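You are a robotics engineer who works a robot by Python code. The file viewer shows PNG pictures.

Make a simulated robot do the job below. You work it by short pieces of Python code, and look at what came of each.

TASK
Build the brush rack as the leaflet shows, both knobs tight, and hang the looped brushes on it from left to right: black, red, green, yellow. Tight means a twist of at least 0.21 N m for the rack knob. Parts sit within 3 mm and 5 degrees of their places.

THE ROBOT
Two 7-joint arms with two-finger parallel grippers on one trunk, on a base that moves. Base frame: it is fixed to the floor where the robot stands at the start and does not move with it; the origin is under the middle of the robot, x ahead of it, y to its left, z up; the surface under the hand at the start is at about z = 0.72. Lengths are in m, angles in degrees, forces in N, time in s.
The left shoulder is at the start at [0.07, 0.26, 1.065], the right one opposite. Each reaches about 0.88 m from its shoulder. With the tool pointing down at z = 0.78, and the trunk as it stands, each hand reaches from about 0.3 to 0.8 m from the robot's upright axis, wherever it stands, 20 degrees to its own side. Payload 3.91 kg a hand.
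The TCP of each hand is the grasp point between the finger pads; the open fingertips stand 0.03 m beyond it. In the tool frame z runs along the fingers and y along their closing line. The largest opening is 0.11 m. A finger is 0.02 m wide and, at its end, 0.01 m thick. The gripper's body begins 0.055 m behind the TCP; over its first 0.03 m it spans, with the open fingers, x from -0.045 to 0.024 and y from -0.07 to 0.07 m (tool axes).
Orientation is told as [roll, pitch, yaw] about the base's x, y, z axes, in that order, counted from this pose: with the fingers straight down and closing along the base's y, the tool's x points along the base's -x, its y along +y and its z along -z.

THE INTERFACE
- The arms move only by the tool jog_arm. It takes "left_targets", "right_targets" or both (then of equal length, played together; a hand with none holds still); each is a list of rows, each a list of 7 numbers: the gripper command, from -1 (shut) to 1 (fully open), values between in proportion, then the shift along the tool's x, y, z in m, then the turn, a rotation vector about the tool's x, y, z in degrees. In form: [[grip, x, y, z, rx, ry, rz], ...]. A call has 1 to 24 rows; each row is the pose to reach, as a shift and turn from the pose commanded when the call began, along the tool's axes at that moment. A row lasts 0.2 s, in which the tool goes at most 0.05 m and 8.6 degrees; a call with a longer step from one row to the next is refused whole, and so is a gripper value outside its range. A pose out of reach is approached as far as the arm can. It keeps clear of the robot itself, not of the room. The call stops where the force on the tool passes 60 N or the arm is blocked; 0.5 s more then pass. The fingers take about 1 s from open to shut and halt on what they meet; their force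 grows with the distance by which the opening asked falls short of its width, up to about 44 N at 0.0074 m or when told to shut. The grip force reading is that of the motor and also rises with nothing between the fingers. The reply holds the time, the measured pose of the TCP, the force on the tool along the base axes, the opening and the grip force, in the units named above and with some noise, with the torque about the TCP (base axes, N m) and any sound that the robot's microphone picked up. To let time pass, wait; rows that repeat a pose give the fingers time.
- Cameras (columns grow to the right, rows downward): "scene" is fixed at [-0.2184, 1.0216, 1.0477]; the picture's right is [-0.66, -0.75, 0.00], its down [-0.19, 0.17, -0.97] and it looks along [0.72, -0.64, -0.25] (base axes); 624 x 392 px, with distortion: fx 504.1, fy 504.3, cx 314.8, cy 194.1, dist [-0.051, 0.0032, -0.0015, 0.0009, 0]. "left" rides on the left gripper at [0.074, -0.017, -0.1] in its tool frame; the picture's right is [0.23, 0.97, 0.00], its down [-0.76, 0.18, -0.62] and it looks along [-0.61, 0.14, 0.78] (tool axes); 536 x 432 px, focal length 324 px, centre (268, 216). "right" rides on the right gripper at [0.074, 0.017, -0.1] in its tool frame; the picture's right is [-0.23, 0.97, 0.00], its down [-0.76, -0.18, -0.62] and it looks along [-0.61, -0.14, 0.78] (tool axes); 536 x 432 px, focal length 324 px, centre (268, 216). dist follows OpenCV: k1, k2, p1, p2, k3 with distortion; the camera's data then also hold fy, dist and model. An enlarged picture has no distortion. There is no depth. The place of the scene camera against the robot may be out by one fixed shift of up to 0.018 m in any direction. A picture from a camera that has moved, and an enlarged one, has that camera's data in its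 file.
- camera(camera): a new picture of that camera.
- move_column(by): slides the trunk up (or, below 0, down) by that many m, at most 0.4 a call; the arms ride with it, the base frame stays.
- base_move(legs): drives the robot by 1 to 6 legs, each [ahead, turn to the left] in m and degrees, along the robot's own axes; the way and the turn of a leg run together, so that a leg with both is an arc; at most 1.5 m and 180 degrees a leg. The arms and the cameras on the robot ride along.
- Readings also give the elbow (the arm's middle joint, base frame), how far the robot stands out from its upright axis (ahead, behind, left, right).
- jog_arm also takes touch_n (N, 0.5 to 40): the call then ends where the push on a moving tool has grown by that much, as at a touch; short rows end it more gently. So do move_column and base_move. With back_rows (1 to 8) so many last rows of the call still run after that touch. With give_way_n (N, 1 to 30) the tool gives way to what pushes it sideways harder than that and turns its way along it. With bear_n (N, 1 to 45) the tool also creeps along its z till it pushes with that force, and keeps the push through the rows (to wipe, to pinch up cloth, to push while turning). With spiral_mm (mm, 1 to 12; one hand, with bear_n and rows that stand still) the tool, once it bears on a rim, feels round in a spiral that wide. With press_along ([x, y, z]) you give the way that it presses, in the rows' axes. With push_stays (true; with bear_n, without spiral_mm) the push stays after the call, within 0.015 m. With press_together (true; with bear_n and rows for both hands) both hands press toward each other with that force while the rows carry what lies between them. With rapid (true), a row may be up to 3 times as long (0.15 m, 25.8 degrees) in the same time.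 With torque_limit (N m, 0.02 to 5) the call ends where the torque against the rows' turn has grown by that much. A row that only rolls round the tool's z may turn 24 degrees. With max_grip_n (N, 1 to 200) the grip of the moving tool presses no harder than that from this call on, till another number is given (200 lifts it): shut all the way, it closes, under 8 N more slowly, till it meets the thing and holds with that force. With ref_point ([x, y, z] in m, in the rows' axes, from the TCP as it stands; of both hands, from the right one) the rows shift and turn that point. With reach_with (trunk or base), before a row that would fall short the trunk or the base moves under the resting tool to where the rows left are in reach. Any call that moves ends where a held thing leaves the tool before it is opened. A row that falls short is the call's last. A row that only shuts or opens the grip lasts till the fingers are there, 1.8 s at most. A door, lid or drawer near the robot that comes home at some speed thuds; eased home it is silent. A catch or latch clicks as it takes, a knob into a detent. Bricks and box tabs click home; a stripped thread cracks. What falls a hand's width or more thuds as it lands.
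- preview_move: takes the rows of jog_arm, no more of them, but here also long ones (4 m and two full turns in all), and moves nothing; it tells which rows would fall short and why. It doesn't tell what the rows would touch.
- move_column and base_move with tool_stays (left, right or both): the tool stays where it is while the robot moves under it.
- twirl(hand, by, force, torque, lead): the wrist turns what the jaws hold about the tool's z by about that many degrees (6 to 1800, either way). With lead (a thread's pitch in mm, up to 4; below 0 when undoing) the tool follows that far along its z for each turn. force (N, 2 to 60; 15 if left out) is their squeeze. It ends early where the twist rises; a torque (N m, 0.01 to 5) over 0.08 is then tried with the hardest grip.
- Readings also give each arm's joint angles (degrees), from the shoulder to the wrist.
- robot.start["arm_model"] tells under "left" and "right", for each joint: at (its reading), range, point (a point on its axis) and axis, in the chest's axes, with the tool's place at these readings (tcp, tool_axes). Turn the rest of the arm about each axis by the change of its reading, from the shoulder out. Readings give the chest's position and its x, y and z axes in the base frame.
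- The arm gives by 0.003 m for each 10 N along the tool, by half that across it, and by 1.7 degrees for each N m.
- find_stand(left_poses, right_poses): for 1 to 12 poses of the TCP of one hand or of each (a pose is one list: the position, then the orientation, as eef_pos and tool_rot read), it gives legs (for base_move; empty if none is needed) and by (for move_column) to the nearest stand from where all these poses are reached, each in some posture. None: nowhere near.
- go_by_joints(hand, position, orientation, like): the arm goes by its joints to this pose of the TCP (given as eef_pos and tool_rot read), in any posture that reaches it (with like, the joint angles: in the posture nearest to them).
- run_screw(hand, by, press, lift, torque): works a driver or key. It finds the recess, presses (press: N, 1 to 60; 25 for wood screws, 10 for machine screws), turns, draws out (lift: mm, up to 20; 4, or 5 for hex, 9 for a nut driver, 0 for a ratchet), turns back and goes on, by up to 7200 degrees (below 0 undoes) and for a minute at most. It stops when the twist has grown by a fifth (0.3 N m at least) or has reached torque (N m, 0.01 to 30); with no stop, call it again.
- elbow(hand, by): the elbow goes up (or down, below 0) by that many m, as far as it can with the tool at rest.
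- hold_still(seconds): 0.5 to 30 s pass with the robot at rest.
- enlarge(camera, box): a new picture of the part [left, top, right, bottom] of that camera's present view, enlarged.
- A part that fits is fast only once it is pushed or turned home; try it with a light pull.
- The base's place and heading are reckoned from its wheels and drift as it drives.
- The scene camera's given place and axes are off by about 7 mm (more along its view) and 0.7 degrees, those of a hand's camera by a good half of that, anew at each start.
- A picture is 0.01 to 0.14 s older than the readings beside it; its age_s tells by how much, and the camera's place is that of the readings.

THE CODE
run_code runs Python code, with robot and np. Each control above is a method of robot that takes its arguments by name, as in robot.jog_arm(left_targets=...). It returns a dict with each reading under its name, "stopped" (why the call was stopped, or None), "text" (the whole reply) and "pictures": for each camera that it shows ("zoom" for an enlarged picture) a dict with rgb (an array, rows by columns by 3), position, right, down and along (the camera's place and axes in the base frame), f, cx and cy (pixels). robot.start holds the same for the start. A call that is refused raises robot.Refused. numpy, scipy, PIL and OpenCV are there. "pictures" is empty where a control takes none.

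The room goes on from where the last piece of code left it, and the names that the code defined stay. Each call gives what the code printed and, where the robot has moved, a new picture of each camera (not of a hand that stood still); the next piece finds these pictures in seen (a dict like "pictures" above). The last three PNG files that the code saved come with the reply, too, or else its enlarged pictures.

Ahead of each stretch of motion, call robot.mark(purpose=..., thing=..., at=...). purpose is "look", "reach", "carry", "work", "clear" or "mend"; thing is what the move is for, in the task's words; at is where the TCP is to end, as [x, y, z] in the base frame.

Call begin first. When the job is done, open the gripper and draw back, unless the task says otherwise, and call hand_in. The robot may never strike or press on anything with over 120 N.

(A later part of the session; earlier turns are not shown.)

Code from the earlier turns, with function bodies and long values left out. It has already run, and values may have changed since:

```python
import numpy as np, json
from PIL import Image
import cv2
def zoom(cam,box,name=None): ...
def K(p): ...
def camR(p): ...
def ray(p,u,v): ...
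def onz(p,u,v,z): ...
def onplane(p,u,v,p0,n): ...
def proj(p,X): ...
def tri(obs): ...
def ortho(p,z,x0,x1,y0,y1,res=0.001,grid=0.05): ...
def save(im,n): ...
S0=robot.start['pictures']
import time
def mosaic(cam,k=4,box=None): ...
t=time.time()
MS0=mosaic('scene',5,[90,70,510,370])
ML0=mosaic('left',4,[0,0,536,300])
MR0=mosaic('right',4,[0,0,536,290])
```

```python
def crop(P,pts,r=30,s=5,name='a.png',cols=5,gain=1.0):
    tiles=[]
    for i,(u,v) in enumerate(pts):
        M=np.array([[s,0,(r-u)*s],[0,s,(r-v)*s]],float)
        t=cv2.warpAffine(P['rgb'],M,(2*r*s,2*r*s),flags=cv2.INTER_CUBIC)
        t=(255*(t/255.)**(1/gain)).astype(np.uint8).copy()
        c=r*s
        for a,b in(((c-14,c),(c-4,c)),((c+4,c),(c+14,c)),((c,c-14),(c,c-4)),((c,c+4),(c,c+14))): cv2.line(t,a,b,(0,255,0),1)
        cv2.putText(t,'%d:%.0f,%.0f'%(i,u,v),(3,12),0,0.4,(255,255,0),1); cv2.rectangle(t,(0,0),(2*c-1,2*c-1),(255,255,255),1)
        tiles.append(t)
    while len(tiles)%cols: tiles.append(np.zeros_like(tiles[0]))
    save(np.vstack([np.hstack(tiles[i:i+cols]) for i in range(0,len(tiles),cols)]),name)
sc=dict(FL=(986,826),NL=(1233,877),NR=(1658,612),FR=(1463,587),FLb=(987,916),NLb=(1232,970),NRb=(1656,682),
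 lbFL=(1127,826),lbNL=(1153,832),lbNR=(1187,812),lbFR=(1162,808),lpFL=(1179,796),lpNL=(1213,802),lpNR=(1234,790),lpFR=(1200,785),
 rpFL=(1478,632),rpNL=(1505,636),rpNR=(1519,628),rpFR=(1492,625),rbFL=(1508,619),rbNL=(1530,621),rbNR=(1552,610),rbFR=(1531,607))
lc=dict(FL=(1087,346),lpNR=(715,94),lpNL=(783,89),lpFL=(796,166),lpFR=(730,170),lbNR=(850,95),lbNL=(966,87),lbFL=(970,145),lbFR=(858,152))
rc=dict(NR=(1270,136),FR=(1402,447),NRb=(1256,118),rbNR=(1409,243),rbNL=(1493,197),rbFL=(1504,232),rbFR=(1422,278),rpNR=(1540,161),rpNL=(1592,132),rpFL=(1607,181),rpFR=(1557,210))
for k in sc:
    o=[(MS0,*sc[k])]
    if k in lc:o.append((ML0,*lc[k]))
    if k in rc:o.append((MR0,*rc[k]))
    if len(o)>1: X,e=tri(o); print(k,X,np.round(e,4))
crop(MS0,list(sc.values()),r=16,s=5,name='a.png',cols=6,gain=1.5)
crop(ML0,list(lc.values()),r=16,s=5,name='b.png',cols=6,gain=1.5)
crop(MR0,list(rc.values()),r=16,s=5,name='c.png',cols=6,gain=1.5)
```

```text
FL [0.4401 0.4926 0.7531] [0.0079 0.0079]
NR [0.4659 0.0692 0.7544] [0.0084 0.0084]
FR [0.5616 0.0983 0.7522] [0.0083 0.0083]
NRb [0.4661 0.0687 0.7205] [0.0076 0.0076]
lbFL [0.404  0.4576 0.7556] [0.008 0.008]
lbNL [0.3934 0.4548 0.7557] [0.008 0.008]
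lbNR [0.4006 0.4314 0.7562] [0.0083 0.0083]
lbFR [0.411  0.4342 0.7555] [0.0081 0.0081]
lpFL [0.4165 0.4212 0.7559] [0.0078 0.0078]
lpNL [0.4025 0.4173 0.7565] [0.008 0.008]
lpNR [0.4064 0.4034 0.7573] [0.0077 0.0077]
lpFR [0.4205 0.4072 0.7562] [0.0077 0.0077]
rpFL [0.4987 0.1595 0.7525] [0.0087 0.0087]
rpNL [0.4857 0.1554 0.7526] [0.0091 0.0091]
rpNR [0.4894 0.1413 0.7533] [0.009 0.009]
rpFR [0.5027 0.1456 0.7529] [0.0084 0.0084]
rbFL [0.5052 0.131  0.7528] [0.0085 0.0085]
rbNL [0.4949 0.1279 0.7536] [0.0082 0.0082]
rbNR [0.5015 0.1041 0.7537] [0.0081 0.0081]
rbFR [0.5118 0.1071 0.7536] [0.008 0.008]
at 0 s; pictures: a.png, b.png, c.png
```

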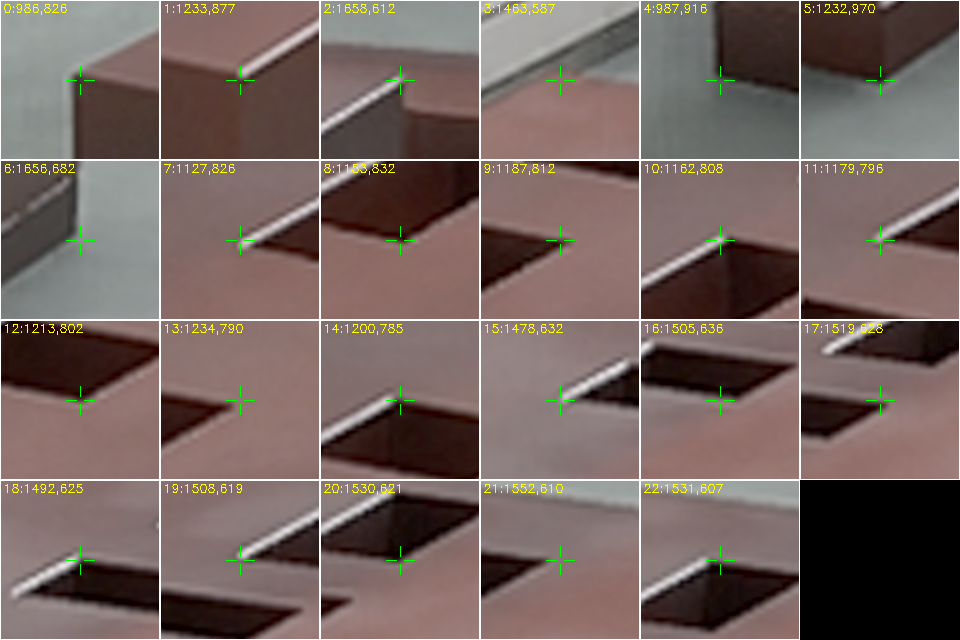

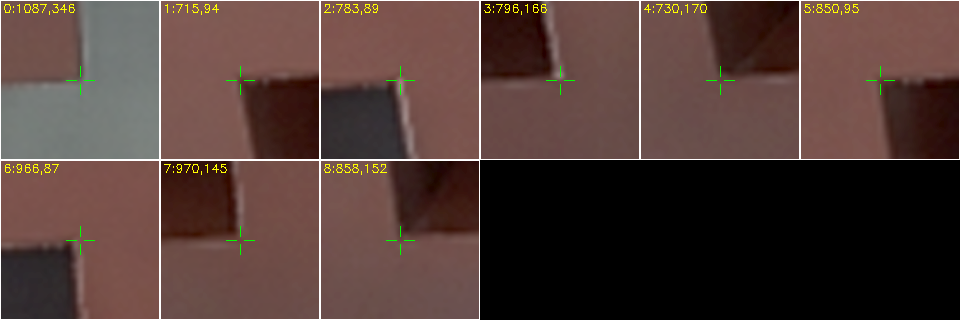

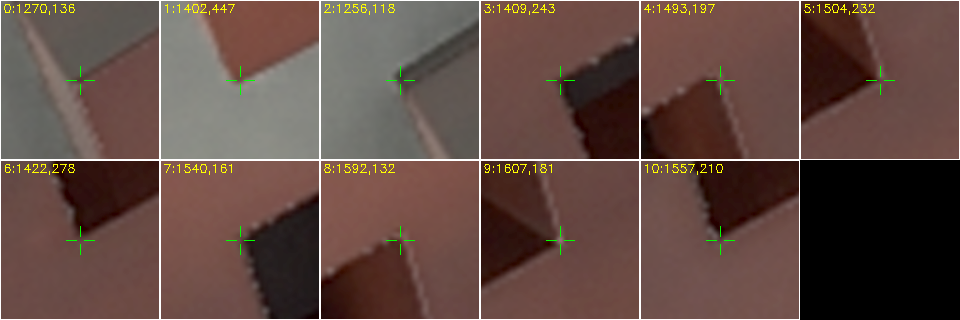

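```python
src=r'''
import numpy as np, cv2
from scipy.spatial.transform import Rotation as Rot
from scipy.optimize import least_squares
R0=np.diag([-1.,1,-1])
def toolR(rpy): return Rot.from_euler('xyz',rpy,degrees=True).as_matrix()@R0
def rpy_of(R): return Rot.from_matrix(R@R0).as_euler('xyz',degrees=True)
def RV(v): return Rot.from_rotvec(v).as_matrix()
def Rdeg(axis,deg): a=np.array(axis,float); return RV(a/np.linalg.norm(a)*np.radians(deg))
'''
exec(src)
def handpose(r,h): return np.array(r[h+'_eef_pos']),toolR(r[h+'_tool_rot'])
MOUNT={}
for h in('left','right'):
    p,R=handpose(robot.start,h); P=S0[h]
    print(h,R.T@(P['position']-p)); print(R.T@camR(P))
rs=[robot.camera(camera='left') for i in range(4)]
for r in rs: print(r.keys(), r['pictures']['left']['position'],r['pictures']['left']['along'], r.get('left_eef_pos'))
print(rs[0]['text'])
sc.update(FL=(984.7,825.5),NR=(1658,611.5),FR=(1462,587),FLb=(985.5,916),NLb=(1231.5,970),NRb=(1655,681),lpNR=(1233,790),rpNR=(1520,628.5),rbNR=(1550,610.3),rbNL=(1531,621.5),rbFR=(1530,607),rpNL=(1504,636))
sc.update(gT=(612,955),kT=(465,933),yT=(406,892),rT=(273,877),gL=(1021,771),kL=(941,741),yL=(807,738),rL=(738,708),
 pnFR=(949,950),pnG=(953,962),BtN=(163,814),BbN=(166,869),BtF=(122,804),r1=(777,908),r2=(793,900),r3=(779,973),r4=(794,965),r5=(918,838),r6=(932,831),r7=(919,900),r8=(933,893),
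 lfL=(1183,723),lfR=(1541,541),tbC=(2072,548),barNL=(1874,528),barNR=(1886,522),barNLb=(1873,566),barH=(1802,516))
lc.update(gT=(1586,506),kT=(1607,670),yT=(1500,805),rT=(1524,922),gL=(741,550),kL=(726,707),yL=(832,833),rL=(811,950),
 pnFR=(1404,146),pnG=(1445,105),BtN=(1436,1092),BbN=(1425,1051),BtF=(1430,1128),r1=(1406,431),r2=(1367,432),r3=(1391,400),r4=(1353,401),r5=(1097,448),r6=(1059,450),r7=(1094,417),r8=(1061,418),lfL=(319,534))
rc.update(lfL=(2017,248),lfR=(895,809),tbC=(82,456),barNL=(480,527),barNR=(429,562),barNLb=(497,508),barH=(543,649))
crop(MS0,list(sc.values())[23:],r=16,s=5,name='a.png',cols=6,gain=1.5)
crop(ML0,list(lc.values())[9:],r=16,s=5,name='b.png',cols=6,gain=1.5)
crop(MR0,list(rc.values())[11:],r=16,s=5,name='c.png',cols=6,gain=1.8)
```

```text
left [ 0.0738 -0.017  -0.0998]
[[ 0.2303 -0.7616 -0.6058]
 [ 0.9731  0.1815  0.1417]
 [ 0.002  -0.6221  0.7829]]
right [ 0.0738  0.0162 -0.1002]
[[-0.2286 -0.7596 -0.6089]
 [ 0.9735 -0.1798 -0.1412]
 [-0.0022 -0.6251  0.7806]]
dict_keys(['stopped', 'text', 'taken', 'pictures']) [0.3418 0.4614 1.0727] [ 0.6058  0.1431 -0.7826] None
dict_keys(['stopped', 'text', 'taken', 'pictures']) [0.3418 0.4614 1.0727] [ 0.6058  0.1431 -0.7826] None
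dict_keys(['stopped', 'text', 'taken', 'pictures']) [0.3418 0.4614 1.0727] [ 0.6058  0.1431 -0.7826] None
dict_keys(['stopped', 'text', 'taken', 'pictures']) [0.3418 0.4614 1.0727] [ 0.6058  0.1431 -0.7826] None
taken
at 0 s; pictures: a.png, b.png, c.png
```

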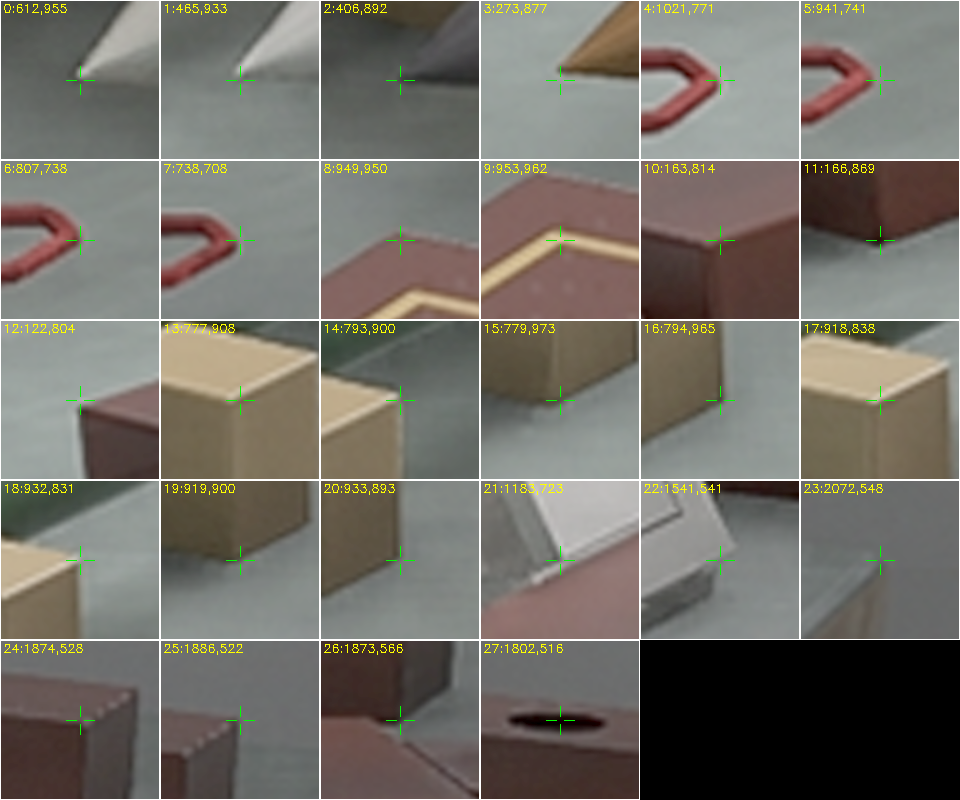

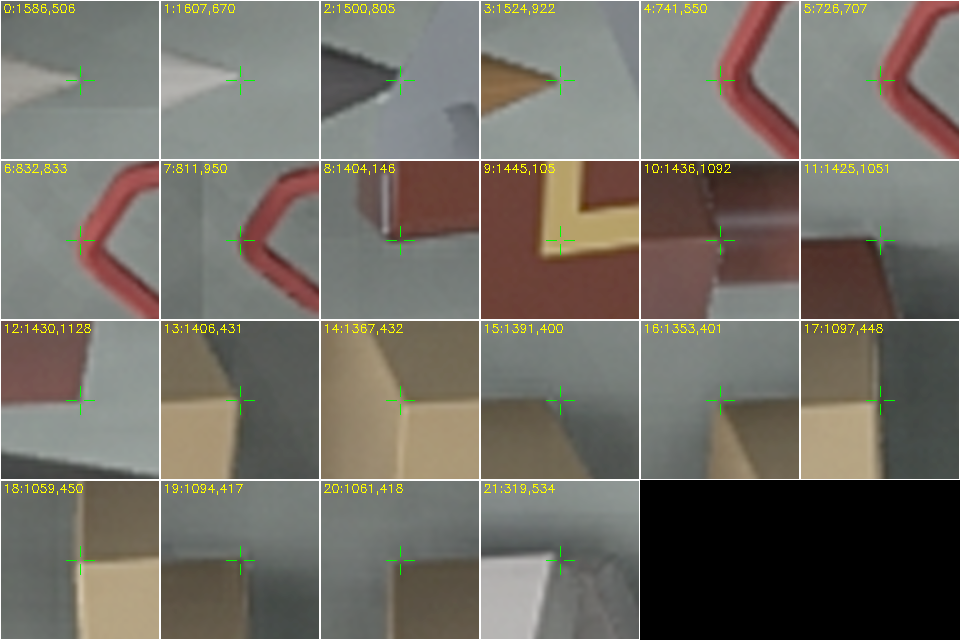

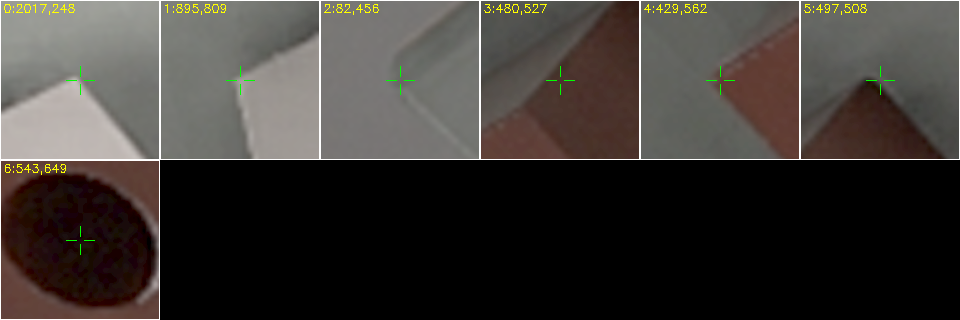

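```python
sc.update(rT=(272.5,875.5),kL=(939.7,740),kT=(464.5,933),yT=(407,892),pnFR=(949,949),BtN=(160.5,815),BbN=(166,870),r1=(775.5,907.7),r2=(792.5,899.3),r3=(777.5,974),r4=(794.3,965),r5=(916.5,837.5),r6=(931.5,831),r7=(918,900),lfR=(1544,538),barNL=(1874.5,529),barNLb=(1873.5,566.5),barH=(1801.3,516),pnG=(953,961.5))
lc.update(pnFR=(1401.3,145.6),BtN=(1435,1091.5),BbN=(1423.5,1050.7),r3=(1389,399.5),r4=(1351.5,402),lfL=(317.7,532.5),yT=(1500,804))
rc.update(lfL=(2016.3,247),lfR=(894,809),barNL=(472.5,532),barNR=(428,562),barNLb=(496,508),NR=(1269.3,136),rbNL=(1492,196))
del sc['tbC'],rc['tbC']
def corr(P,c):
    Q=dict(P); R=camR(P); Rn=R@RV(c[3:6]); Q['position']=np.array(P['position'])+R@c[:3]
    Q['right'],Q['down'],Q['along']=Rn.T; return Q
def base_model(b):
    # cx,cy,yaw,ztop,L,W,H,post_v,post_w,br_v,br_l,br_w,off_u
    cx,cy,yaw,zt,L,W,H,pv,pw,bv,bl,bw,ou=b
    u=np.array([np.cos(yaw),np.sin(yaw),0]);v=np.array([-np.sin(yaw),np.cos(yaw),0]);c=np.array([cx,cy,zt])
    d={}
    for n,su in(('F',1),('N',-1)):
        for m,sv in(('L',1),('R',-1)):
            d[n+m]=c+su*W/2*u+sv*L/2*v; d[n+m+'b']=d[n+m]-[0,0,H]
            for s,ss in(('l',1),('r',-1)):
                d[s+'p'+n+m]=c+(ou+su*pw/2)*u+(ss*pv+sv*pw/2)*v
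                d[s+'b'+n+m]=c+(ou+su*bw/2)*u+(ss*bv+sv*bl/2)*v
    return d
VIEWS=[(MS0,sc),(ML0,lc),(MR0,rc)]
b0=np.array([0.453,0.28,0.3,0.755,0.41,0.1,0.035,0.137,0.0145,0.171,0.025,0.011,0.])
ONTABLE={'BbN','r3','r4','r7','r8','barNLb'}
CAMS=['scene','left','right']
def run_ba(VIEWS,extra=None,verbose=True):
    bm=base_model(b0); names=[]
    cnt={}
    for P,o in VIEWS:
        for k in o:
            if k not in bm: cnt.setdefault(k,[]).append((P,*o[k]))
    names=[k for k in cnt if len(cnt[k])>1]
    X0=np.array([tri(cnt[k])[0] for k in names])
    x0=np.r_[np.zeros(18),b0,X0.ravel()]
    def unpack(x):
        C={c:x[6*i:6*i+6] for i,c in enumerate(CAMS)}; b=x[18:31]; pts=base_model(b); pts.update(zip(names,x[31:].reshape(-1,3))); return C,b,pts
    def res(x,rep=False):
        C,b,pts=unpack(x); r=[]
        for vi,(P,o) in enumerate(VIEWS):
            Q=corr(P,C[P['cam']]); ks=[k for k in o if k in pts]
            e=proj(Q,np.array([pts[k] for k in ks]))-np.array([o[k] for k in ks]); r.append(e.ravel()/0.8)
            if rep: print(vi,P['cam'],'rms',np.sqrt((e**2).mean()).round(2),[(k,ee.round(1)) for k,ee in zip(ks,e) if np.abs(ee).max()>2])
        r.append(C['scene']/np.r_[[0.012]*3,[0.008]*3])
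        for h in('left','right'): r.append(C[h]/np.r_[[0.0025]*3,[0.005]*3])
        r.append(np.array([(pts[k][2]-(b[3]-b[6]))/0.0004 for k in names if k in ONTABLE]))
        if extra: r.append(extra(C,b,pts))
        return np.concatenate(r)
    s=least_squares(res,x0,loss='soft_l1',f_scale=2.0,x_scale=0.001)
    if verbose: res(s.x,True)
    cov=np.linalg.inv(s.jac.T@s.jac); sd=np.sqrt(np.diag(cov))
    return (*unpack(s.x),sd)
CAL,BB,PT,sd=run_ba(VIEWS)
for c in CAL: print(c,CAL[c][:3],np.degrees(CAL[c][3:]))
print(BB,np.degrees(BB[2]));print(sd[:31])
for k in PT:
    if k not in base_model(BB): print(k,PT[k])
```

```text
0 scene rms 1.05 [('rpNL', array([4.2, 0.3])), ('gL', array([-5.5, -0.4])), ('kL', array([-3.3, -0.5]))]
1 left rms 0.54 []
2 right rms 0.59 [('NRb', array([ 0.1, -2.1]))]
scene [ 0.0097  0.0051 -0.0084] [-0.2127  0.1664  0.3323]
left [-0.0013 -0.002   0.0022] [-0.4418  0.5476  0.3585]
right [ 0.0014  0.002  -0.0024] [ 0.2888 -0.1658 -0.0663]
[ 0.4481  0.2782  0.2907  0.7465  0.4127  0.1008  0.0343  0.1359  0.0147  0.1702  0.0249  0.011  -0.    ] 16.655308694515785
[0.004  0.0031 0.0073 0.0011 0.0034 0.0014 0.0023 0.0022 0.0021 0.003  0.0035 0.0031 0.0025 0.0023 0.0021 0.0041 0.0031 0.0031 0.0024 0.0021 0.0035
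 0.0035 0.0031 0.0008 0.0003 0.001  0.0001 0.0013 0.0002 0.0001 0.0001]
gT [0.4515 0.6351 0.7325]
kT [0.4962 0.6643 0.735 ]
yT [0.5517 0.657  0.7316]
rT [0.5959 0.6863 0.7331]
gL [0.5184 0.41   0.7295]
kL [0.5709 0.4096 0.7305]
yL [0.6128 0.4468 0.7297]
rL [0.6657 0.4458 0.731 ]
pnFR [0.3808 0.5515 0.7327]
pnG [0.3708 0.5579 0.7332]
BtN [0.6846 0.6911 0.7341]
BbN [0.6846 0.6914 0.7122]
BtF [0.7051 0.6977 0.7347]
r1 [0.4421 0.5774 0.7364]
r2 [0.4451 0.5679 0.7359]
r3 [0.4422 0.5778 0.7124]
r4 [0.4454 0.5683 0.7121]
r5 [0.4649 0.5    0.7366]
r6 [0.468  0.4905 0.736 ]
r7 [0.4655 0.4999 0.7123]
r8 [0.468  0.4911 0.7121]
lfL [0.5469 0.2901 0.7182]
lfR [ 0.6735 -0.1159  0.718 ]
barNL [ 0.5184 -0.2152  0.7337]
barNR [ 0.5248 -0.2361  0.7335]
barNLb [ 0.5187 -0.2151  0.7121]
barH [ 0.5651 -0.2129  0.734 ]
at 0 s; pictures: none, as the robot has not moved
```

```python
def C_(P): return corr(P,CAL[P['cam']])
ZT=BB[3]-BB[6]; YAW=BB[2]
U=np.array([np.cos(YAW),np.sin(YAW),0]);V=np.array([-np.sin(YAW),np.cos(YAW),0]);Z=np.array([0,0,1.])
def uv(X): X=np.asarray(X); return np.array([X@U,X@V,X[2]])
S=C_(MS0);L=C_(ML0);Rr=C_(MR0)
print('base c',uv([BB[0],BB[1],BB[3]]),'table',ZT)
def show(n,X): print(n,np.round(X,4),'uv',np.round(uv(X),4))
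for n,p,h in[('A top near stud',(1387,1023),.022),('A top far stud',(1321,1009),.022),('A top near tenon shoulder',(1674,786),.022),('A top far sh',(1623,777),.022),('A bot near stud',(1386,1089),0),('A bot near sh',(1674,835),0),('A stud tip',(1305,1088),.011),('A tenon top near',(1689,773),.018),('A tenon top far',(1657,769),.018),('A line',(1649,806),.022),
 ('B top near sh',(637,657),.022),('B bot near sh',(638,700),0),('B tenon top near',(669,650),.018),('B stud',(68,863),.011),('B line',(590,671),.022),
 ('panel FL',(364,1313),.0205),('panel NL',(597,1388),.0205),('panel NR',(1139,989),.0205),('panel FR',(949,949),.0205),
 ('blk1 near bot L',(734,1384),0),('blk1 near bot R',(762,1362),0),('blk2 near bot L',(1070,1120),0),('blk2 R',(1086,1107),0),
 ('knob1 foot front',(584,1123),0),('knob2 foot front',(844,600),0),('leaf foot',(832,673),0),('table edge',(1080,1480),0),('table edge',(2072,548),0),('table back',(0,815),0),('table back',(900,522),0),('table left',(60,1490),0)]:
    show(n,onz(S,*p,ZT+h))
for k in ('gT','kT','yT','rT','gL','kL','yL','rL','lfL','lfR','barNL','barNR','barH','BtN','BtF','r1','r2','r5','r6'): show(k,PT[k])
for n,p in[('leaf TL',(903,108)),('leaf TR',(1318,73))]:
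    show(n,onplane(S,*p,PT['lfL' if 'TL' in n else 'lfR'],(PT['lfL']-PT['lfR'])))
for n,p,h in[('b1 in bot',(901,276),.012),('b1 out bot',(1001,170),.012),('b1 tip in',(1071,459),.012),('b1 tip out',(1087,432),.012),('b1 ten in',(885,210),.011),('b1 ten out',(939,152),.011),('b1 o2',(1048,228),.012),
 ('b2 in bot',(555,444),.012),('b2 out bot',(590,325),.012),('b2 tip in',(776,546),.012),('b2 tip out',(780,517),.012),('b2 ten in',(515,395),.011),('b2 ten out',(532,329),.011),
 ('peg',(660,870),.015),('peg',(754,966),.015),('peg',(836,1051),.015),('bar edge',(900,1065),.0215)]:
    show(n,onz(Rr,*p,ZT+h))
save(robot.start['pictures']['scene']['rgb'],'a.png')
z=zoom('scene',[440,0,624,200],'b.png')
```

```text
base c [0.5091 0.1381 0.7465] table 0.7122059644264046
A top near stud [0.2417 0.4924 0.7342] uv [0.3727 0.4024 0.7342]
A top far stud [0.2625 0.4995 0.7342] uv [0.3946 0.4033 0.7342]
A top near tenon shoulder [0.3193 0.2434 0.7342] uv [0.3757 0.1417 0.7342]
A top far sh [0.3395 0.2489 0.7342] uv [0.3966 0.1412 0.7342]
A bot near stud [0.2421 0.4917 0.7122] uv [0.3729 0.4017 0.7122]
A bot near sh [0.3218 0.2382 0.7122] uv [0.3766 0.1359 0.7122]
A stud tip [0.243  0.5263 0.7232] uv [0.3836 0.4345 0.7232]
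A tenon top near [0.3322 0.2156 0.7302] uv [0.3801 0.1113 0.7302]
A tenon top far [0.344  0.2207 0.7302] uv [0.3928 0.1129 0.7302]
A line [0.3113 0.27   0.7342] uv [0.3756 0.1694 0.7342]
B top near sh [0.7568 0.4404 0.7342] uv [0.8512 0.205  0.7342]
B bot near sh [0.761  0.4387 0.7122] uv [0.8548 0.2022 0.7122]
B tenon top near [0.77   0.4153 0.7302] uv [0.8567 0.1771 0.7302]
B stud [0.6864 0.7262 0.7232] uv [0.8658 0.499  0.7232]
B line [0.7506 0.4687 0.7342] uv [0.8534 0.2339 0.7342]
panel FL [0.2938 0.7963 0.7327] uv [0.5097 0.6787 0.7327]
panel NL [0.2274 0.7719 0.7327] uv [0.4391 0.6743 0.7327]
panel NR [0.3142 0.5278 0.7327] uv [0.4523 0.4156 0.7327]
panel FR [0.3806 0.5513 0.7327] uv [0.5227 0.4191 0.7327]
blk1 near bot L [0.2368 0.73   0.7122] uv [0.4361 0.6316 0.7122]
blk1 near bot R [0.2405 0.7195 0.7122] uv [0.4366 0.6203 0.7122]
blk2 near bot L [0.2909 0.5765 0.7122] uv [0.4439 0.469  0.7122]
blk2 R [0.2943 0.5673 0.7122] uv [0.4445 0.4591 0.7122]
knob1 foot front [0.3865 0.6843 0.7122] uv [0.5664 0.5448 0.7122]
knob2 foot front [0.8509 0.2565 0.7122] uv [0.8887 0.0018 0.7122]
leaf foot [0.7372 0.3452 0.7122] uv [0.8052 0.1195 0.7122]
table edge [0.1504 0.6941 0.7122] uv [0.343  0.6219 0.7122]
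table edge [ 0.4651 -0.3391  0.7122] uv [ 0.3484 -0.4582  0.7122]
table back [0.7939 0.7159 0.7122] uv [0.9658 0.4584 0.7122]
table back [0.987  0.1167 0.7122] uv [ 0.9791 -0.1711  0.7122]
table left [0.3022 0.8671 0.7122] uv [0.538  0.7441 0.7122]
gT [0.4515 0.6351 0.7325] uv [0.6146 0.4791 0.7325]
kT [0.4962 0.6643 0.735 ] uv [0.6657 0.4942 0.735 ]
yT [0.5517 0.657  0.7316] uv [0.7168 0.4713 0.7316]
rT [0.5959 0.6863 0.7331] uv [0.7676 0.4867 0.7331]
gL [0.5184 0.41   0.7295] uv [0.6142 0.2442 0.7295]
kL [0.5709 0.4096 0.7305] uv [0.6643 0.2288 0.7305]
yL [0.6128 0.4468 0.7297] uv [0.7151 0.2524 0.7297]
rL [0.6657 0.4458 0.731 ] uv [0.7655 0.2363 0.731 ]
lfL [0.5469 0.2901 0.7182] uv [0.6071 0.1212 0.7182]
lfR [ 0.6735 -0.1159  0.718 ] uv [ 0.612  -0.3041  0.718 ]
barNL [ 0.5184 -0.2152  0.7337] uv [ 0.435  -0.3548  0.7337]
barNR [ 0.5248 -0.2361  0.7335] uv [ 0.4351 -0.3766  0.7335]
barH [ 0.5651 -0.2129  0.734 ] uv [ 0.4804 -0.366   0.734 ]
BtN [0.6846 0.6911 0.7341] uv [0.8539 0.4659 0.7341]
BtF [0.7051 0.6977 0.7347] uv [0.8754 0.4663 0.7347]
r1 [0.4421 0.5774 0.7364] uv [0.5891 0.4264 0.7364]
r2 [0.4451 0.5679 0.7359] uv [0.5892 0.4165 0.7359]
r5 [0.4649 0.5    0.7366] uv [0.5887 0.3457 0.7366]
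r6 [0.468  0.4905 0.736 ] uv [0.589  0.3358 0.736 ]
leaf TL [0.6845 0.3329 0.9819] uv [0.7513 0.1228 0.9819]
leaf TR [ 0.8182 -0.071   0.9804] uv [ 0.7635 -0.3025  0.9804]
b1 in bot [ 0.4751 -0.0485  0.7242] uv [ 0.4412 -0.1826  0.7242]
b1 out bot [ 0.4537 -0.0105  0.7242] uv [ 0.4316 -0.1401  0.7242]
b1 tip in [ 0.5436 -0.0103  0.7242] uv [ 0.5178 -0.1657  0.7242]
b1 tip out [ 0.5358 -0.003   0.7242] uv [ 0.5125 -0.1565  0.7242]
b1 ten in [ 0.4563 -0.0476  0.7232] uv [ 0.4235 -0.1764  0.7232]
b1 ten out [ 0.4451 -0.0272  0.7232] uv [ 0.4186 -0.1536  0.7232]
b1 o2 [ 0.4722 -0.0008  0.7242] uv [ 0.4521 -0.1361  0.7242]
b2 in bot [ 0.4992 -0.1779  0.7242] uv [ 0.4272 -0.3135  0.7242]
b2 out bot [ 0.4665 -0.1491  0.7242] uv [ 0.4042 -0.2766  0.7242]
b2 tip in [ 0.5505 -0.119   0.7242] uv [ 0.4933 -0.2717  0.7242]
b2 tip out [ 0.5406 -0.1137  0.7242] uv [ 0.4854 -0.2639  0.7242]
b2 ten in [ 0.4815 -0.1835  0.7232] uv [ 0.4087 -0.3138  0.7232]
b2 ten out [ 0.4636 -0.1681  0.7232] uv [ 0.396  -0.2939  0.7232]
peg [ 0.6751 -0.2186  0.7272] uv [ 0.5841 -0.4029  0.7272]
peg [ 0.7355 -0.2007  0.7272] uv [ 0.6472 -0.4031  0.7272]
peg [ 0.7956 -0.1835  0.7272] uv [ 0.7096 -0.4038  0.7272]
bar edge [ 0.8051 -0.1542  0.7337] uv [ 0.7272 -0.3785  0.7337]
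at 0 s; pictures: a.png, b.png
```

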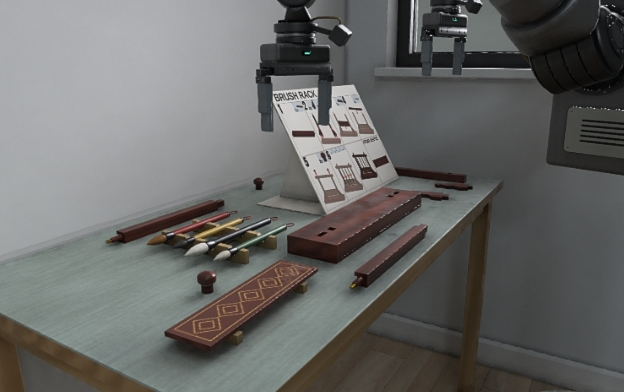

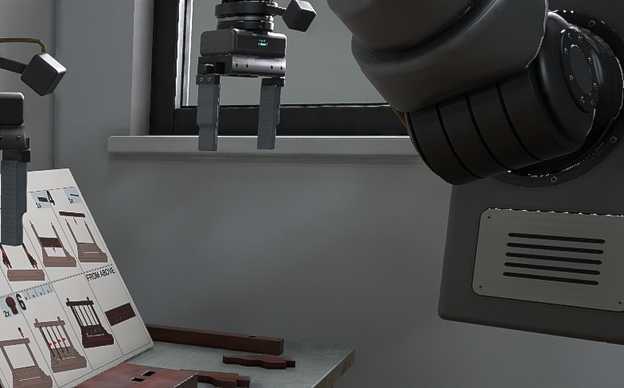

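```python
AM=robot.start['arm_model']
def rod(a,t):
    Kx=np.array([[0,-a[2],a[1]],[a[2],0,-a[0]],[-a[1],a[0],0]]); return np.eye(3)+np.sin(t)*Kx+(1-np.cos(t))*Kx@Kx
ARM={}
for h in AM:
    m=AM[h]; ax=np.array(m['axis']); ax/=np.linalg.norm(ax,axis=1)[:,None]
    Rt=np.array(m['tool_axes']).T; u_,_,vt=np.linalg.svd(Rt)
    ARM[h]=dict(q0=np.radians(m['at']),ax=ax,pt=np.array(m['point']),tcp=np.array(m['tcp']),Rt=u_@vt,lim=np.radians(m['range']))
def fk(h,q):
    A=ARM[h];R=np.eye(3);t=np.zeros(3);P=[];X=[]
    for i in range(7):
        P.append(R@A['pt'][i]+t);X.append(R@A['ax'][i])
        Ri=rod(A['ax'][i],q[i]-A['q0'][i]); t=t+R@(A['pt'][i]-Ri@A['pt'][i]); R=R@Ri
    return R@A['tcp']+t,R@A['Rt'],np.array(P),np.array(X)
for h in ARM:
    p,R,P,X=fk(h,np.zeros(7)); print(h,p);print(R);print(np.c_[P,X])
def W(u,v,z): return u*U+v*V+z*Z
for u in (0.8,0.895,0.95,1.0,1.05,1.1,1.2):
    for h in('left','right'):
        r=robot.find_stand(**{h+'_poses':[[*W(u,0.0,0.76),0,0,16.7]]}); print(u,h,r['text'])
```

```text
left [ 0.0699  0.2601 -0.878 ]
[[-1.      0.0001  0.0001]
 [ 0.0001  1.      0.0001]
 [-0.0001  0.0001 -1.    ]]
[[ 0.0698  0.1875  0.0001  0.     -1.     -0.0002]
 [ 0.0698  0.2599  0.0001  1.      0.      0.0003]
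 [ 0.0699  0.26   -0.1134 -0.0003 -0.0002  1.    ]
 [ 0.1009  0.26   -0.3783 -0.0001 -1.     -0.0001]
 [ 0.0699  0.2601 -0.6104  1.     -0.0001  0.0002]
 [ 0.0699  0.2601 -0.688  -0.0001 -1.     -0.0001]
 [ 0.07    0.2601 -0.743  -0.0001 -0.0001  1.    ]]
right [ 0.0699 -0.2603 -0.878 ]
[[-1.      0.      0.0001]
 [ 0.      1.     -0.    ]
 [-0.0001 -0.     -1.    ]]
[[ 0.0698 -0.188   0.      0.     -1.     -0.0002]
 [ 0.0698 -0.2604 -0.     -1.     -0.     -0.0001]
 [ 0.0698 -0.2604 -0.1136  0.0001  0.0001 -1.    ]
 [ 0.1009 -0.2604 -0.3785 -0.0001 -1.     -0.    ]
 [ 0.0699 -0.2604 -0.6105 -1.      0.     -0.0002]
 [ 0.07   -0.2604 -0.688  -0.     -1.     -0.    ]
 [ 0.0699 -0.2604 -0.743   0.0001 -0.     -1.    ]]
0.8 left legs: [[0.15, 0.0]]
by: -0.1
0.8 right legs: [[0.0, 45.0], [0.3182, 0.0], [0.0, -45.0]]
by: 0.0
0.895 left legs: [[0.3, 0.0]]
by: 0.0
0.895 right legs: [[0.0, 26.6], [0.3354, 0.0], [0.0, -11.6]]
by: 0.0
0.95 left legs: [[0.3, 0.0]]
by: 0.0
0.95 right legs: [[0.0, 45.0], [0.4243, 0.0], [0.0, -30.0]]
by: 0.0
1.0 left legs: [[0.3, 0.0], [0.0, -15.0]]
by: 0.0
1.0 right legs: [[0.0, 36.9], [0.375, 0.0], [0.0, -6.9]]
by: 0.0
1.05 left legs: [[0.3, 0.0], [0.0, -30.0]]
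by: 0.0
1.05 right legs: [[0.0, 45.0], [0.3182, 0.0], [0.0, 15.0]]
by: 0.0
1.1 left legs: [[0.3, 0.0], [0.0, -30.0]]
by: -0.1
1.1 right legs: [[0.0, 45.0], [0.3182, 0.0], [0.0, 15.0]]
by: -0.1
1.2 left legs: None
by: None
1.2 right legs: None
by: None
at 0 s; pictures: scene
```

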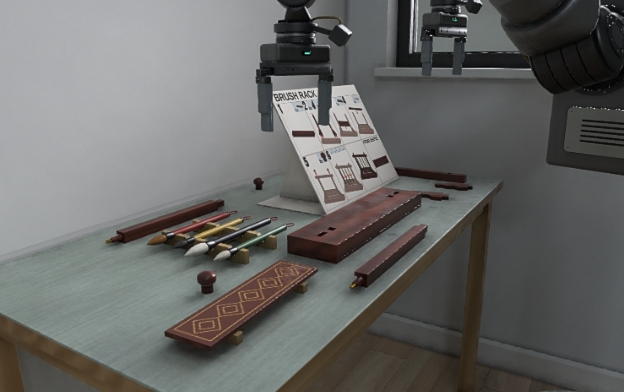

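```python
MS0b=mosaic('scene',5,[240,0,500,140])
save(MS0b['rgb'],'a.png')
Sc=corr(S0['scene'],CAL['scene'])
for y in (0.12,0.15,0.18):
    print(y,onplane(Sc,547,163,[0,y,0],[0,1,0]),onplane(Sc,553,95,[0,y,0],[0,1,0]),onplane(Sc,623,171,[0,y,0],[0,1,0]))
print(robot.preview_move(left_targets=[[1,0,0,0.1,0,0,0],[1,0,0,0.1,0,60,0]])['text'])
```

```text
0.12 [0.1487 0.12   0.8689] [0.1511 0.12   0.9894] [0.0227 0.12   0.8739]
0.15 [0.136  0.15   0.8748] [0.1383 0.15   0.9913] [0.0142 0.15   0.8796]
0.18 [0.1233 0.18   0.8806] [0.1256 0.18   0.9931] [0.0057 0.18   0.8853]
left hand would fall short: row 2 (row 2: joint 2, 5 at its end (1 is at the shoulder); short by 0.001 m and 21.0 degrees; another posture of the arm reaches the last pose; with reach_with the robot looks for a place from which the rows are in reach)
at 0 s; pictures: scene, a.png
```

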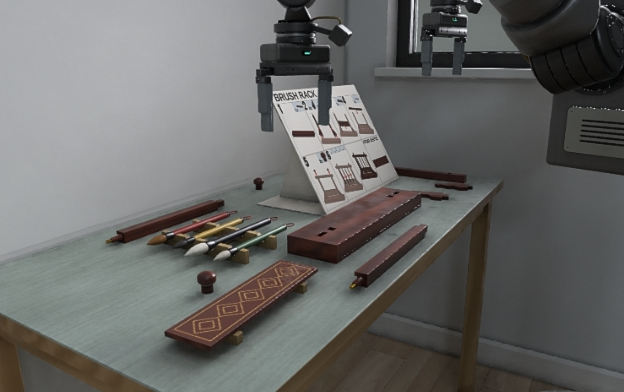

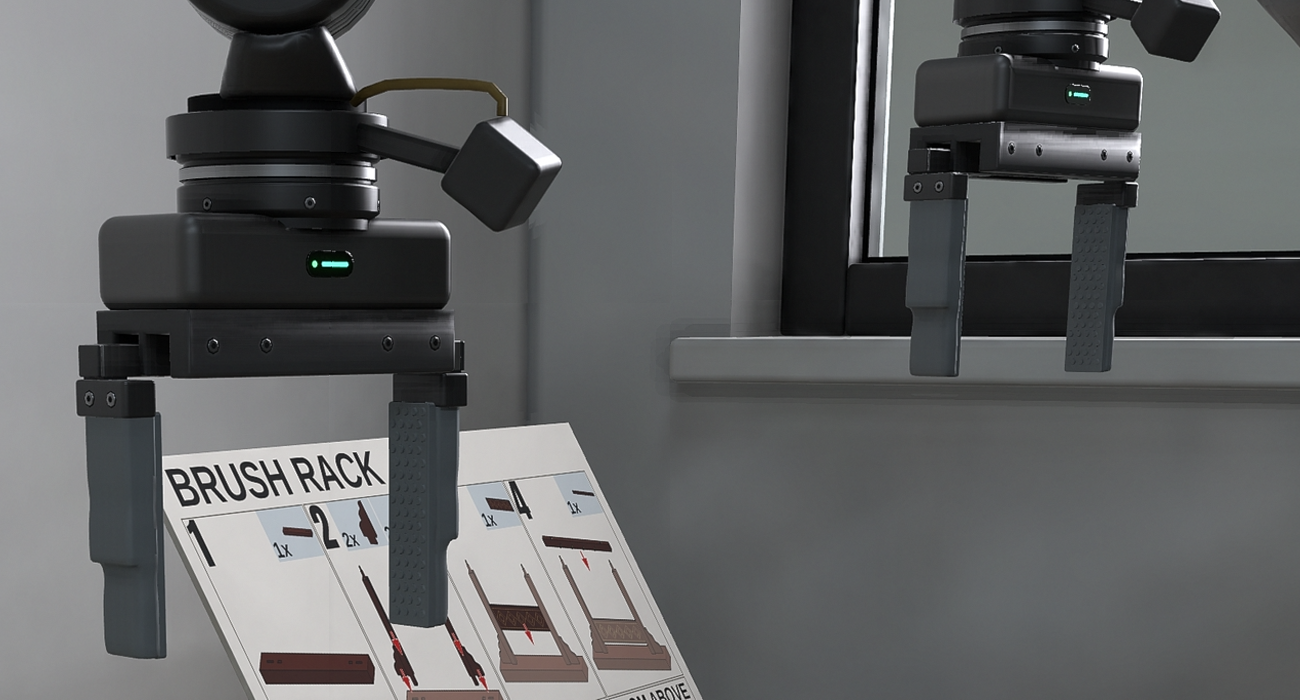

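```python
def Rx(t): t=np.asarray(t,float);c,s=np.cos(t),np.sin(t);o=np.ones_like(t);z=0*t; return np.stack([np.stack([o,z,z],-1),np.stack([z,c,-s],-1),np.stack([z,s,c],-1)],-2)
def Ry(t): t=np.asarray(t,float);c,s=np.cos(t),np.sin(t);o=np.ones_like(t);z=0*t; return np.stack([np.stack([c,z,s],-1),np.stack([z,o,z],-1),np.stack([-s,z,c],-1)],-2)
def Rz(t): t=np.asarray(t,float);c,s=np.cos(t),np.sin(t);o=np.ones_like(t);z=0*t; return np.stack([np.stack([c,-s,z],-1),np.stack([s,c,z],-1),np.stack([z,z,o],-1)],-2)
LIM=np.array(AM['left']['range'],float); SG={'left':1,'right':-1}
_q4=np.radians(np.linspace(12.5,150,400)); _s=np.array([0.031,0,0.2321])+np.einsum('nij,j->ni',Ry(_q4),[-0.031,0,0.3783]); _d=np.linalg.norm(_s,axis=1)
def ik_all(h,p,R,step=6):
    """p,R in chest frame -> q (deg), W5, elbow"""
    sg=SG[h]; Sh=np.array([0.0698,0.26*sg,0]); W6=p-0.19*R[:,2]
    if np.linalg.norm(W6-Sh)>0.70: return np.zeros((0,7)),np.zeros((0,3)),np.zeros((0,3))
    q7=np.radians(np.arange(-171,172,step)); q6=np.radians(np.linspace(-115,115,47))
    def ev(a7,a6):
        F5=(R@R0)@Rz(-sg*a7)@Ry(a6); W5=W6+0.0776*F5[...,:,2]; d=Sh-W5; n=np.linalg.norm(d,axis=-1)
        q4=np.interp(n,_d[::-1],_q4[::-1],left=np.nan,right=np.nan); sx=np.interp(n,_d[::-1],_s[::-1,0])
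        return np.where(np.isnan(q4),np.nan,(d*F5[...,:,0]).sum(-1)-sx),F5,W5,q4,d
    A7,A6=np.meshgrid(q7,q6,indexing='ij'); e=ev(A7,A6)[0]
    i,j=np.nonzero(e[:,:-1]*e[:,1:]<0); t=e[i,j]/(e[i,j]-e[i,j+1]); a7=A7[i,j]; a6=A6[i,j]+t*(q6[1]-q6[0])
    i,j=np.nonzero(e[:-1]*e[1:]<0); t=e[i,j]/(e[i,j]-e[i+1,j]); a7=np.r_[a7,A7[i,j]+t*(q7[1]-q7[0])]; a6=np.r_[a6,A6[i,j]]
    if len(a7)==0: return np.zeros((0,7)),np.zeros((0,3)),np.zeros((0,3))
    _,F5,W5,q4,d=ev(a7,a6); dl=np.einsum('nji,nj->ni',F5,d)
    sz=np.interp(q4,_q4,_s[:,2]); sn=np.sign(sz)
    a5=np.arctan2(dl[:,1]*sn,dl[:,2]*sn)  # rotation about +x
    F4=F5@Rx(-a5); F3=F4@Ry(q4); El=W5+F4@np.array([0.031,0,0.2321])
    out=[]
    for br in(1,-1):
        a2=np.arctan2(-F3[:,1,2],br*np.hypot(F3[:,0,2],F3[:,2,2])); a1=np.arctan2(br*F3[:,0,2],br*F3[:,2,2]); a3=np.arctan2(br*F3[:,1,0],br*F3[:,1,1])
        out.append(np.degrees(np.stack([-a1,sg*a2,sg*a3,q4,sg*a5,a6,a7],1)))
    q=np.vstack(out); W5=np.vstack([W5,W5]); El=np.vstack([El,El])
    ok=np.all((q>=LIM[:,0])&(q<=LIM[:,1]),1)
    return q[ok],W5[ok],El[ok]
for h in('left','right'):
    q,w5,el=ik_all(h,ARM[h]['tcp'],ARM[h]['Rt'],3); i=np.argmin(np.abs(q-AM[h]['at']).max(1)); print(len(q),q[i].round(1),AM[h]['at'],fk(h,np.radians(q[len(q)//3]))[0]-ARM[h]['tcp'])
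# environment in table frame (u,v,z)
def boxd(P,c,hs,R=None):
    d=P-np.array(c)
    if R is not None: d=d@R
    d=np.abs(d)-np.array(hs); return np.linalg.norm(np.maximum(d,0),axis=-1)+np.minimum(d.max(-1),0)
ang=np.arctan2(0.148,0.263)
ENV={'table':([0.66,0.15,0.662],[0.315,0.61,0.05],None),'wall':([1.08,0,1],[0.1,2,2],None),
 'leaflet':([0.686,-0.091,0.849],[0.003,0.214,0.153],Ry(ang)),'prop':([0.735,-0.091,0.78],[0.05,0.17,0.07],None),
 'base':([0.509,0.138,0.729],[0.05,0.206,0.0175],None),'brushes':([0.69,0.365,0.726],[0.105,0.135,0.014],None)}
RACK={'postL':([0.509,0.274,0.895],[0.011,0.011,0.15],None),'postR':([0.509,0.002,0.895],[0.011,0.011,0.15],None)}
BAR={'bar':([0.509,0.138,1.022],[0.011,0.18,0.011],None)}
def envd(P,env):
    return np.min([boxd(P,*b) for b in env.values()],0)
def handpts(h):
    sg=SG[h]; L=[]
    for y in(-0.055,-0.02,0.02,0.055):
        L+=[(0.009,y,-0.07,0.016),(-0.009,y,-0.07,0.016),(-0.03,y*0.85,-0.088,0.017),(0.009,y*0.85,-0.09,0.016)]
    L+=[(0,0,-0.125,0.038),(0.084,-0.019*sg,-0.113,0.025),(0.055,-0.012*sg,-0.135,0.015),(0,0,-0.19,0.045)]
    return np.array(L)
def chestT(st):
    u0,v0,psi,col=st; return np.array([u0,v0,1.0656+col]),Rz(np.radians(psi))
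def evalpose(h,p,R,st,env,step=6):
    """p,R in table frame; returns q, joint margin(deg), clearance arm, clearance hand"""
    c,Rc=chestT(st); q,W5,El=ik_all(h,Rc.T@(p-c),Rc.T@R,step)
    hp=handpts(h); HP=p+hp[:,:3]@R.T; ch=(envd(HP,env)-hp[:,3]).min()
    if len(q)==0: return q,np.zeros(0),np.zeros(0),ch,El
    Sh=np.array([0.0698,0.26*SG[h],0])
    pts=[W5,W5*.67+El*.33,W5*.33+El*.67,El,El*.67+Sh*.33,El*.33+Sh*.67]; rad=np.array([.045,.05,.055,.065,.065,.065])
    P=np.stack(pts,1); cl=(envd(P@Rc.T+c,env)-rad).min(1)
    body={'chest':([-0.02,0,-0.04],[0.155,0.17,0.15],None),'col':([-0.1,0,-0.5],[0.12,0.11,0.4],None)}
    cs=(envd(P[:,:5],body)-rad[:5]).min(1); chs=(envd((HP-c)@Rc,body)-hp[:,3]).min()
    cl=np.minimum(np.minimum(cl,cs+0.0),chs)
    m=np.minimum(q-LIM[:,0],LIM[:,1]-q); m[:,3]=np.minimum(m[:,3],q[:,3]-15)
    return q,m.min(1),cl,ch,El@Rc.T+c
def score(h,p,R,st,env):
    q,m,cl,ch,_=evalpose(h,p,R,st,env,9)
    if len(q)==0: return -99,None
    s=np.minimum(m,(cl-0.015)*600); i=np.argmax(s); return s[i],q[i]
def frame(zax,xax):
    z=np.array(zax,float);z/=np.linalg.norm(z);x=np.array(xax,float);x-=z*(x@z);x/=np.linalg.norm(x); return np.c_[x,np.cross(z,x),z]
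def partgrasp(o,a,g,ac,tc,th,camup,depth=0.03):
    """fingertip centre at (ac,tc) of the part; camup=+1: camera toward the part's top"""
    a=np.array(a,float);g=np.array(g,float);t=np.cross(g,a);th=np.radians(th)
    z=-t*np.cos(th)-a*np.sin(th); x=camup*(a*np.cos(th)-t*np.sin(th))
    return np.array(o)+a*ac+t*tc-z*depth,frame(z,x)
eu,ev_,ez=np.eye(3)
t=time.time();print(score('left',*partgrasp([0.509,0.274,0.7465],ez,-ev_,0.12,-0.005,30,1),(0,0,0,0),ENV),time.time()-t)
```

```text
12 [-21.4 127.5  22.7 113.4 -71.7  30.  132.9] [-19.4, 130.48, 17.14, 113.88, -66.25, 31.13, 133.79] [0.     0.0004 0.0002]
11 [ 140.5   -2.9 -114.6   93.3  -58.5   48.7 -171. ] [139.08, -2.59, -112.4, 92.7, -61.89, 47.79, -172.42] [ 0.0001  0.     -0.0003]
(-99, None) 0.004294872283935547
at 0 s; pictures: none, as the robot has not moved
```

```python
import os; print(os.cpu_count())
def ptab(name,h,pose,env,stands,cols=(-0.2,-0.1,0,0.1,0.2,0.3,0.36)):
    ch=evalpose(h,*pose,(0,0,0,0),env)[3]
    s='%-22s %-5s hand%6.3f |'%(name,h,ch)
    for st in stands:
        r=[score(h,*pose,(*st,c),env)[0] for c in cols]
        s+=' '+''.join('.' if x<0 else ('%d'%min(9,x//5)) for x in r)
    print(s)
STANDS=[(-0.15,0,0),(0,0,-16.7),(0,0,0),(0,0,15),(0,0.14,0),(0.12,0,-16.7),(0.12,0,0),(0.12,0.14,0),(0.25,-0.07,-16.7),(0.25,0,0),(0.25,0.14,0),(0.25,0.14,20)]
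print(STANDS)
b1o=np.array([0.4364,-0.1614,0.718]);b1a=np.array([0.9765,0.2155,0]);b1g=np.cross(b1a,ez)
b2o=np.array([0.4157,-0.295,0.718]);b2a=np.array([0.845,0.534,0]);b2g=np.cross(b2a,ez)
zb=0.7465
for h in('left','right'):
  for cu in(1,-1):
    for th in(30,45):
        ptab('b1 pick %d %d'%(th,cu),h,partgrasp(b1o,b1a,b1g,0.01,0,th,cu),ENV,STANDS)
        ptab('  L place %d %d'%(th,cu),h,partgrasp([0.509,0.308,zb],ez,-ev_,0.01,0,th,cu),ENV,STANDS)
```

```text
2
[(-0.15, 0, 0), (0, 0, -16.7), (0, 0, 0), (0, 0, 15), (0, 0.14, 0), (0.12, 0, -16.7), (0.12, 0, 0), (0.12, 0.14, 0), (0.25, -0.07, -16.7), (0.25, 0, 0), (0.25, 0.14, 0), (0.25, 0.14, 20)]
b1 pick 30 1           left  hand 0.038 | ....... 44431.. ....... ....... ....... 554431. 110.... ....... ..10453 10000.. ....... .......
  L place 30 1         left  hand 0.050 | 3569971 ...3578 ..14789 1.36997 .014367 ...1367 ....467 ....145 ....145 ...0245 .....01 .....12
b1 pick 45 1           left  hand 0.004 | ....... 4432... 0...... ....... ....... 65543.. 110.... ....... .200242 1111... ....... .......
  L place 45 1         left  hand 0.063 | 5479984 ....599 0004799 .146999 0024799 ...0378 ...0489 ...1446 ....145 .....56 .....13 ...0235
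b1 pick 30 -1          left  hand 0.043 | ....... 44320.. ....... ....... ....... 554421. 110.... ....... ..10422 10000.. ....... .......
  L place 30 -1        left  hand 0.018 | 3569971 ...3699 ..14899 0.36997 .014777 ...1567 ....599 ....677 ....145 ...0567 .....01 ....012
b1 pick 45 -1          left  hand 0.024 | ....... 4321... 0...... ....... ....... 65532.. 110.... ....... .200210 1111... ....... .......
  L place 45 -1        left  hand 0.061 | 3479984 ....599 0004799 .146999 0024799 ...0378 ...0489 ...1478 ....145 .....78 .....13 ...0245
b1 pick 30 1           right hand 0.031 | ....... .00.0.. 133322. 2233442 012223. 333221. 4343333 0011245 3221210 ..03444 ....445 ...0367
  L place 30 1         right hand 0.050 | ....... ....... ....... .00.... .0110.. ....... ....... ...00.. ....... ....... ....... .......
b1 pick 45 1           right hand-0.003 | ....... ....... .00.0.. 112210. 0111... 1110... 233221. 0002221 32110.. 1123322 .0.1222 ....012
  L place 45 1         right hand 0.063 | ....... ....... ....... ..00... ..111.. ....... ....... ...10.. ....... ....... ....... .......
b1 pick 30 -1          right hand 0.043 | ....... .00.0.. 133323. 2223444 012223. 222221. ..01333 0011245 210.210 ..0.034 ....345 ...0367
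  L place 30 -1        right hand 0.018 | ....... ....... ....... .00.... .0110.. ....... ....... ...00.. ....... ....... ....... .......
b1 pick 45 -1          right hand 0.024 | ....... ....... .00.0.. 112212. 0111... 1110... 112221. 0002221 20.10.. 110.222 ...1222 ....012
  L place 45 -1        right hand 0.061 | ....... ....... ....... ..00... ..111.. ....... ....... ...10.. ....... ....... ....... .......
at 0 s; pictures: none, as the robot has not moved
```

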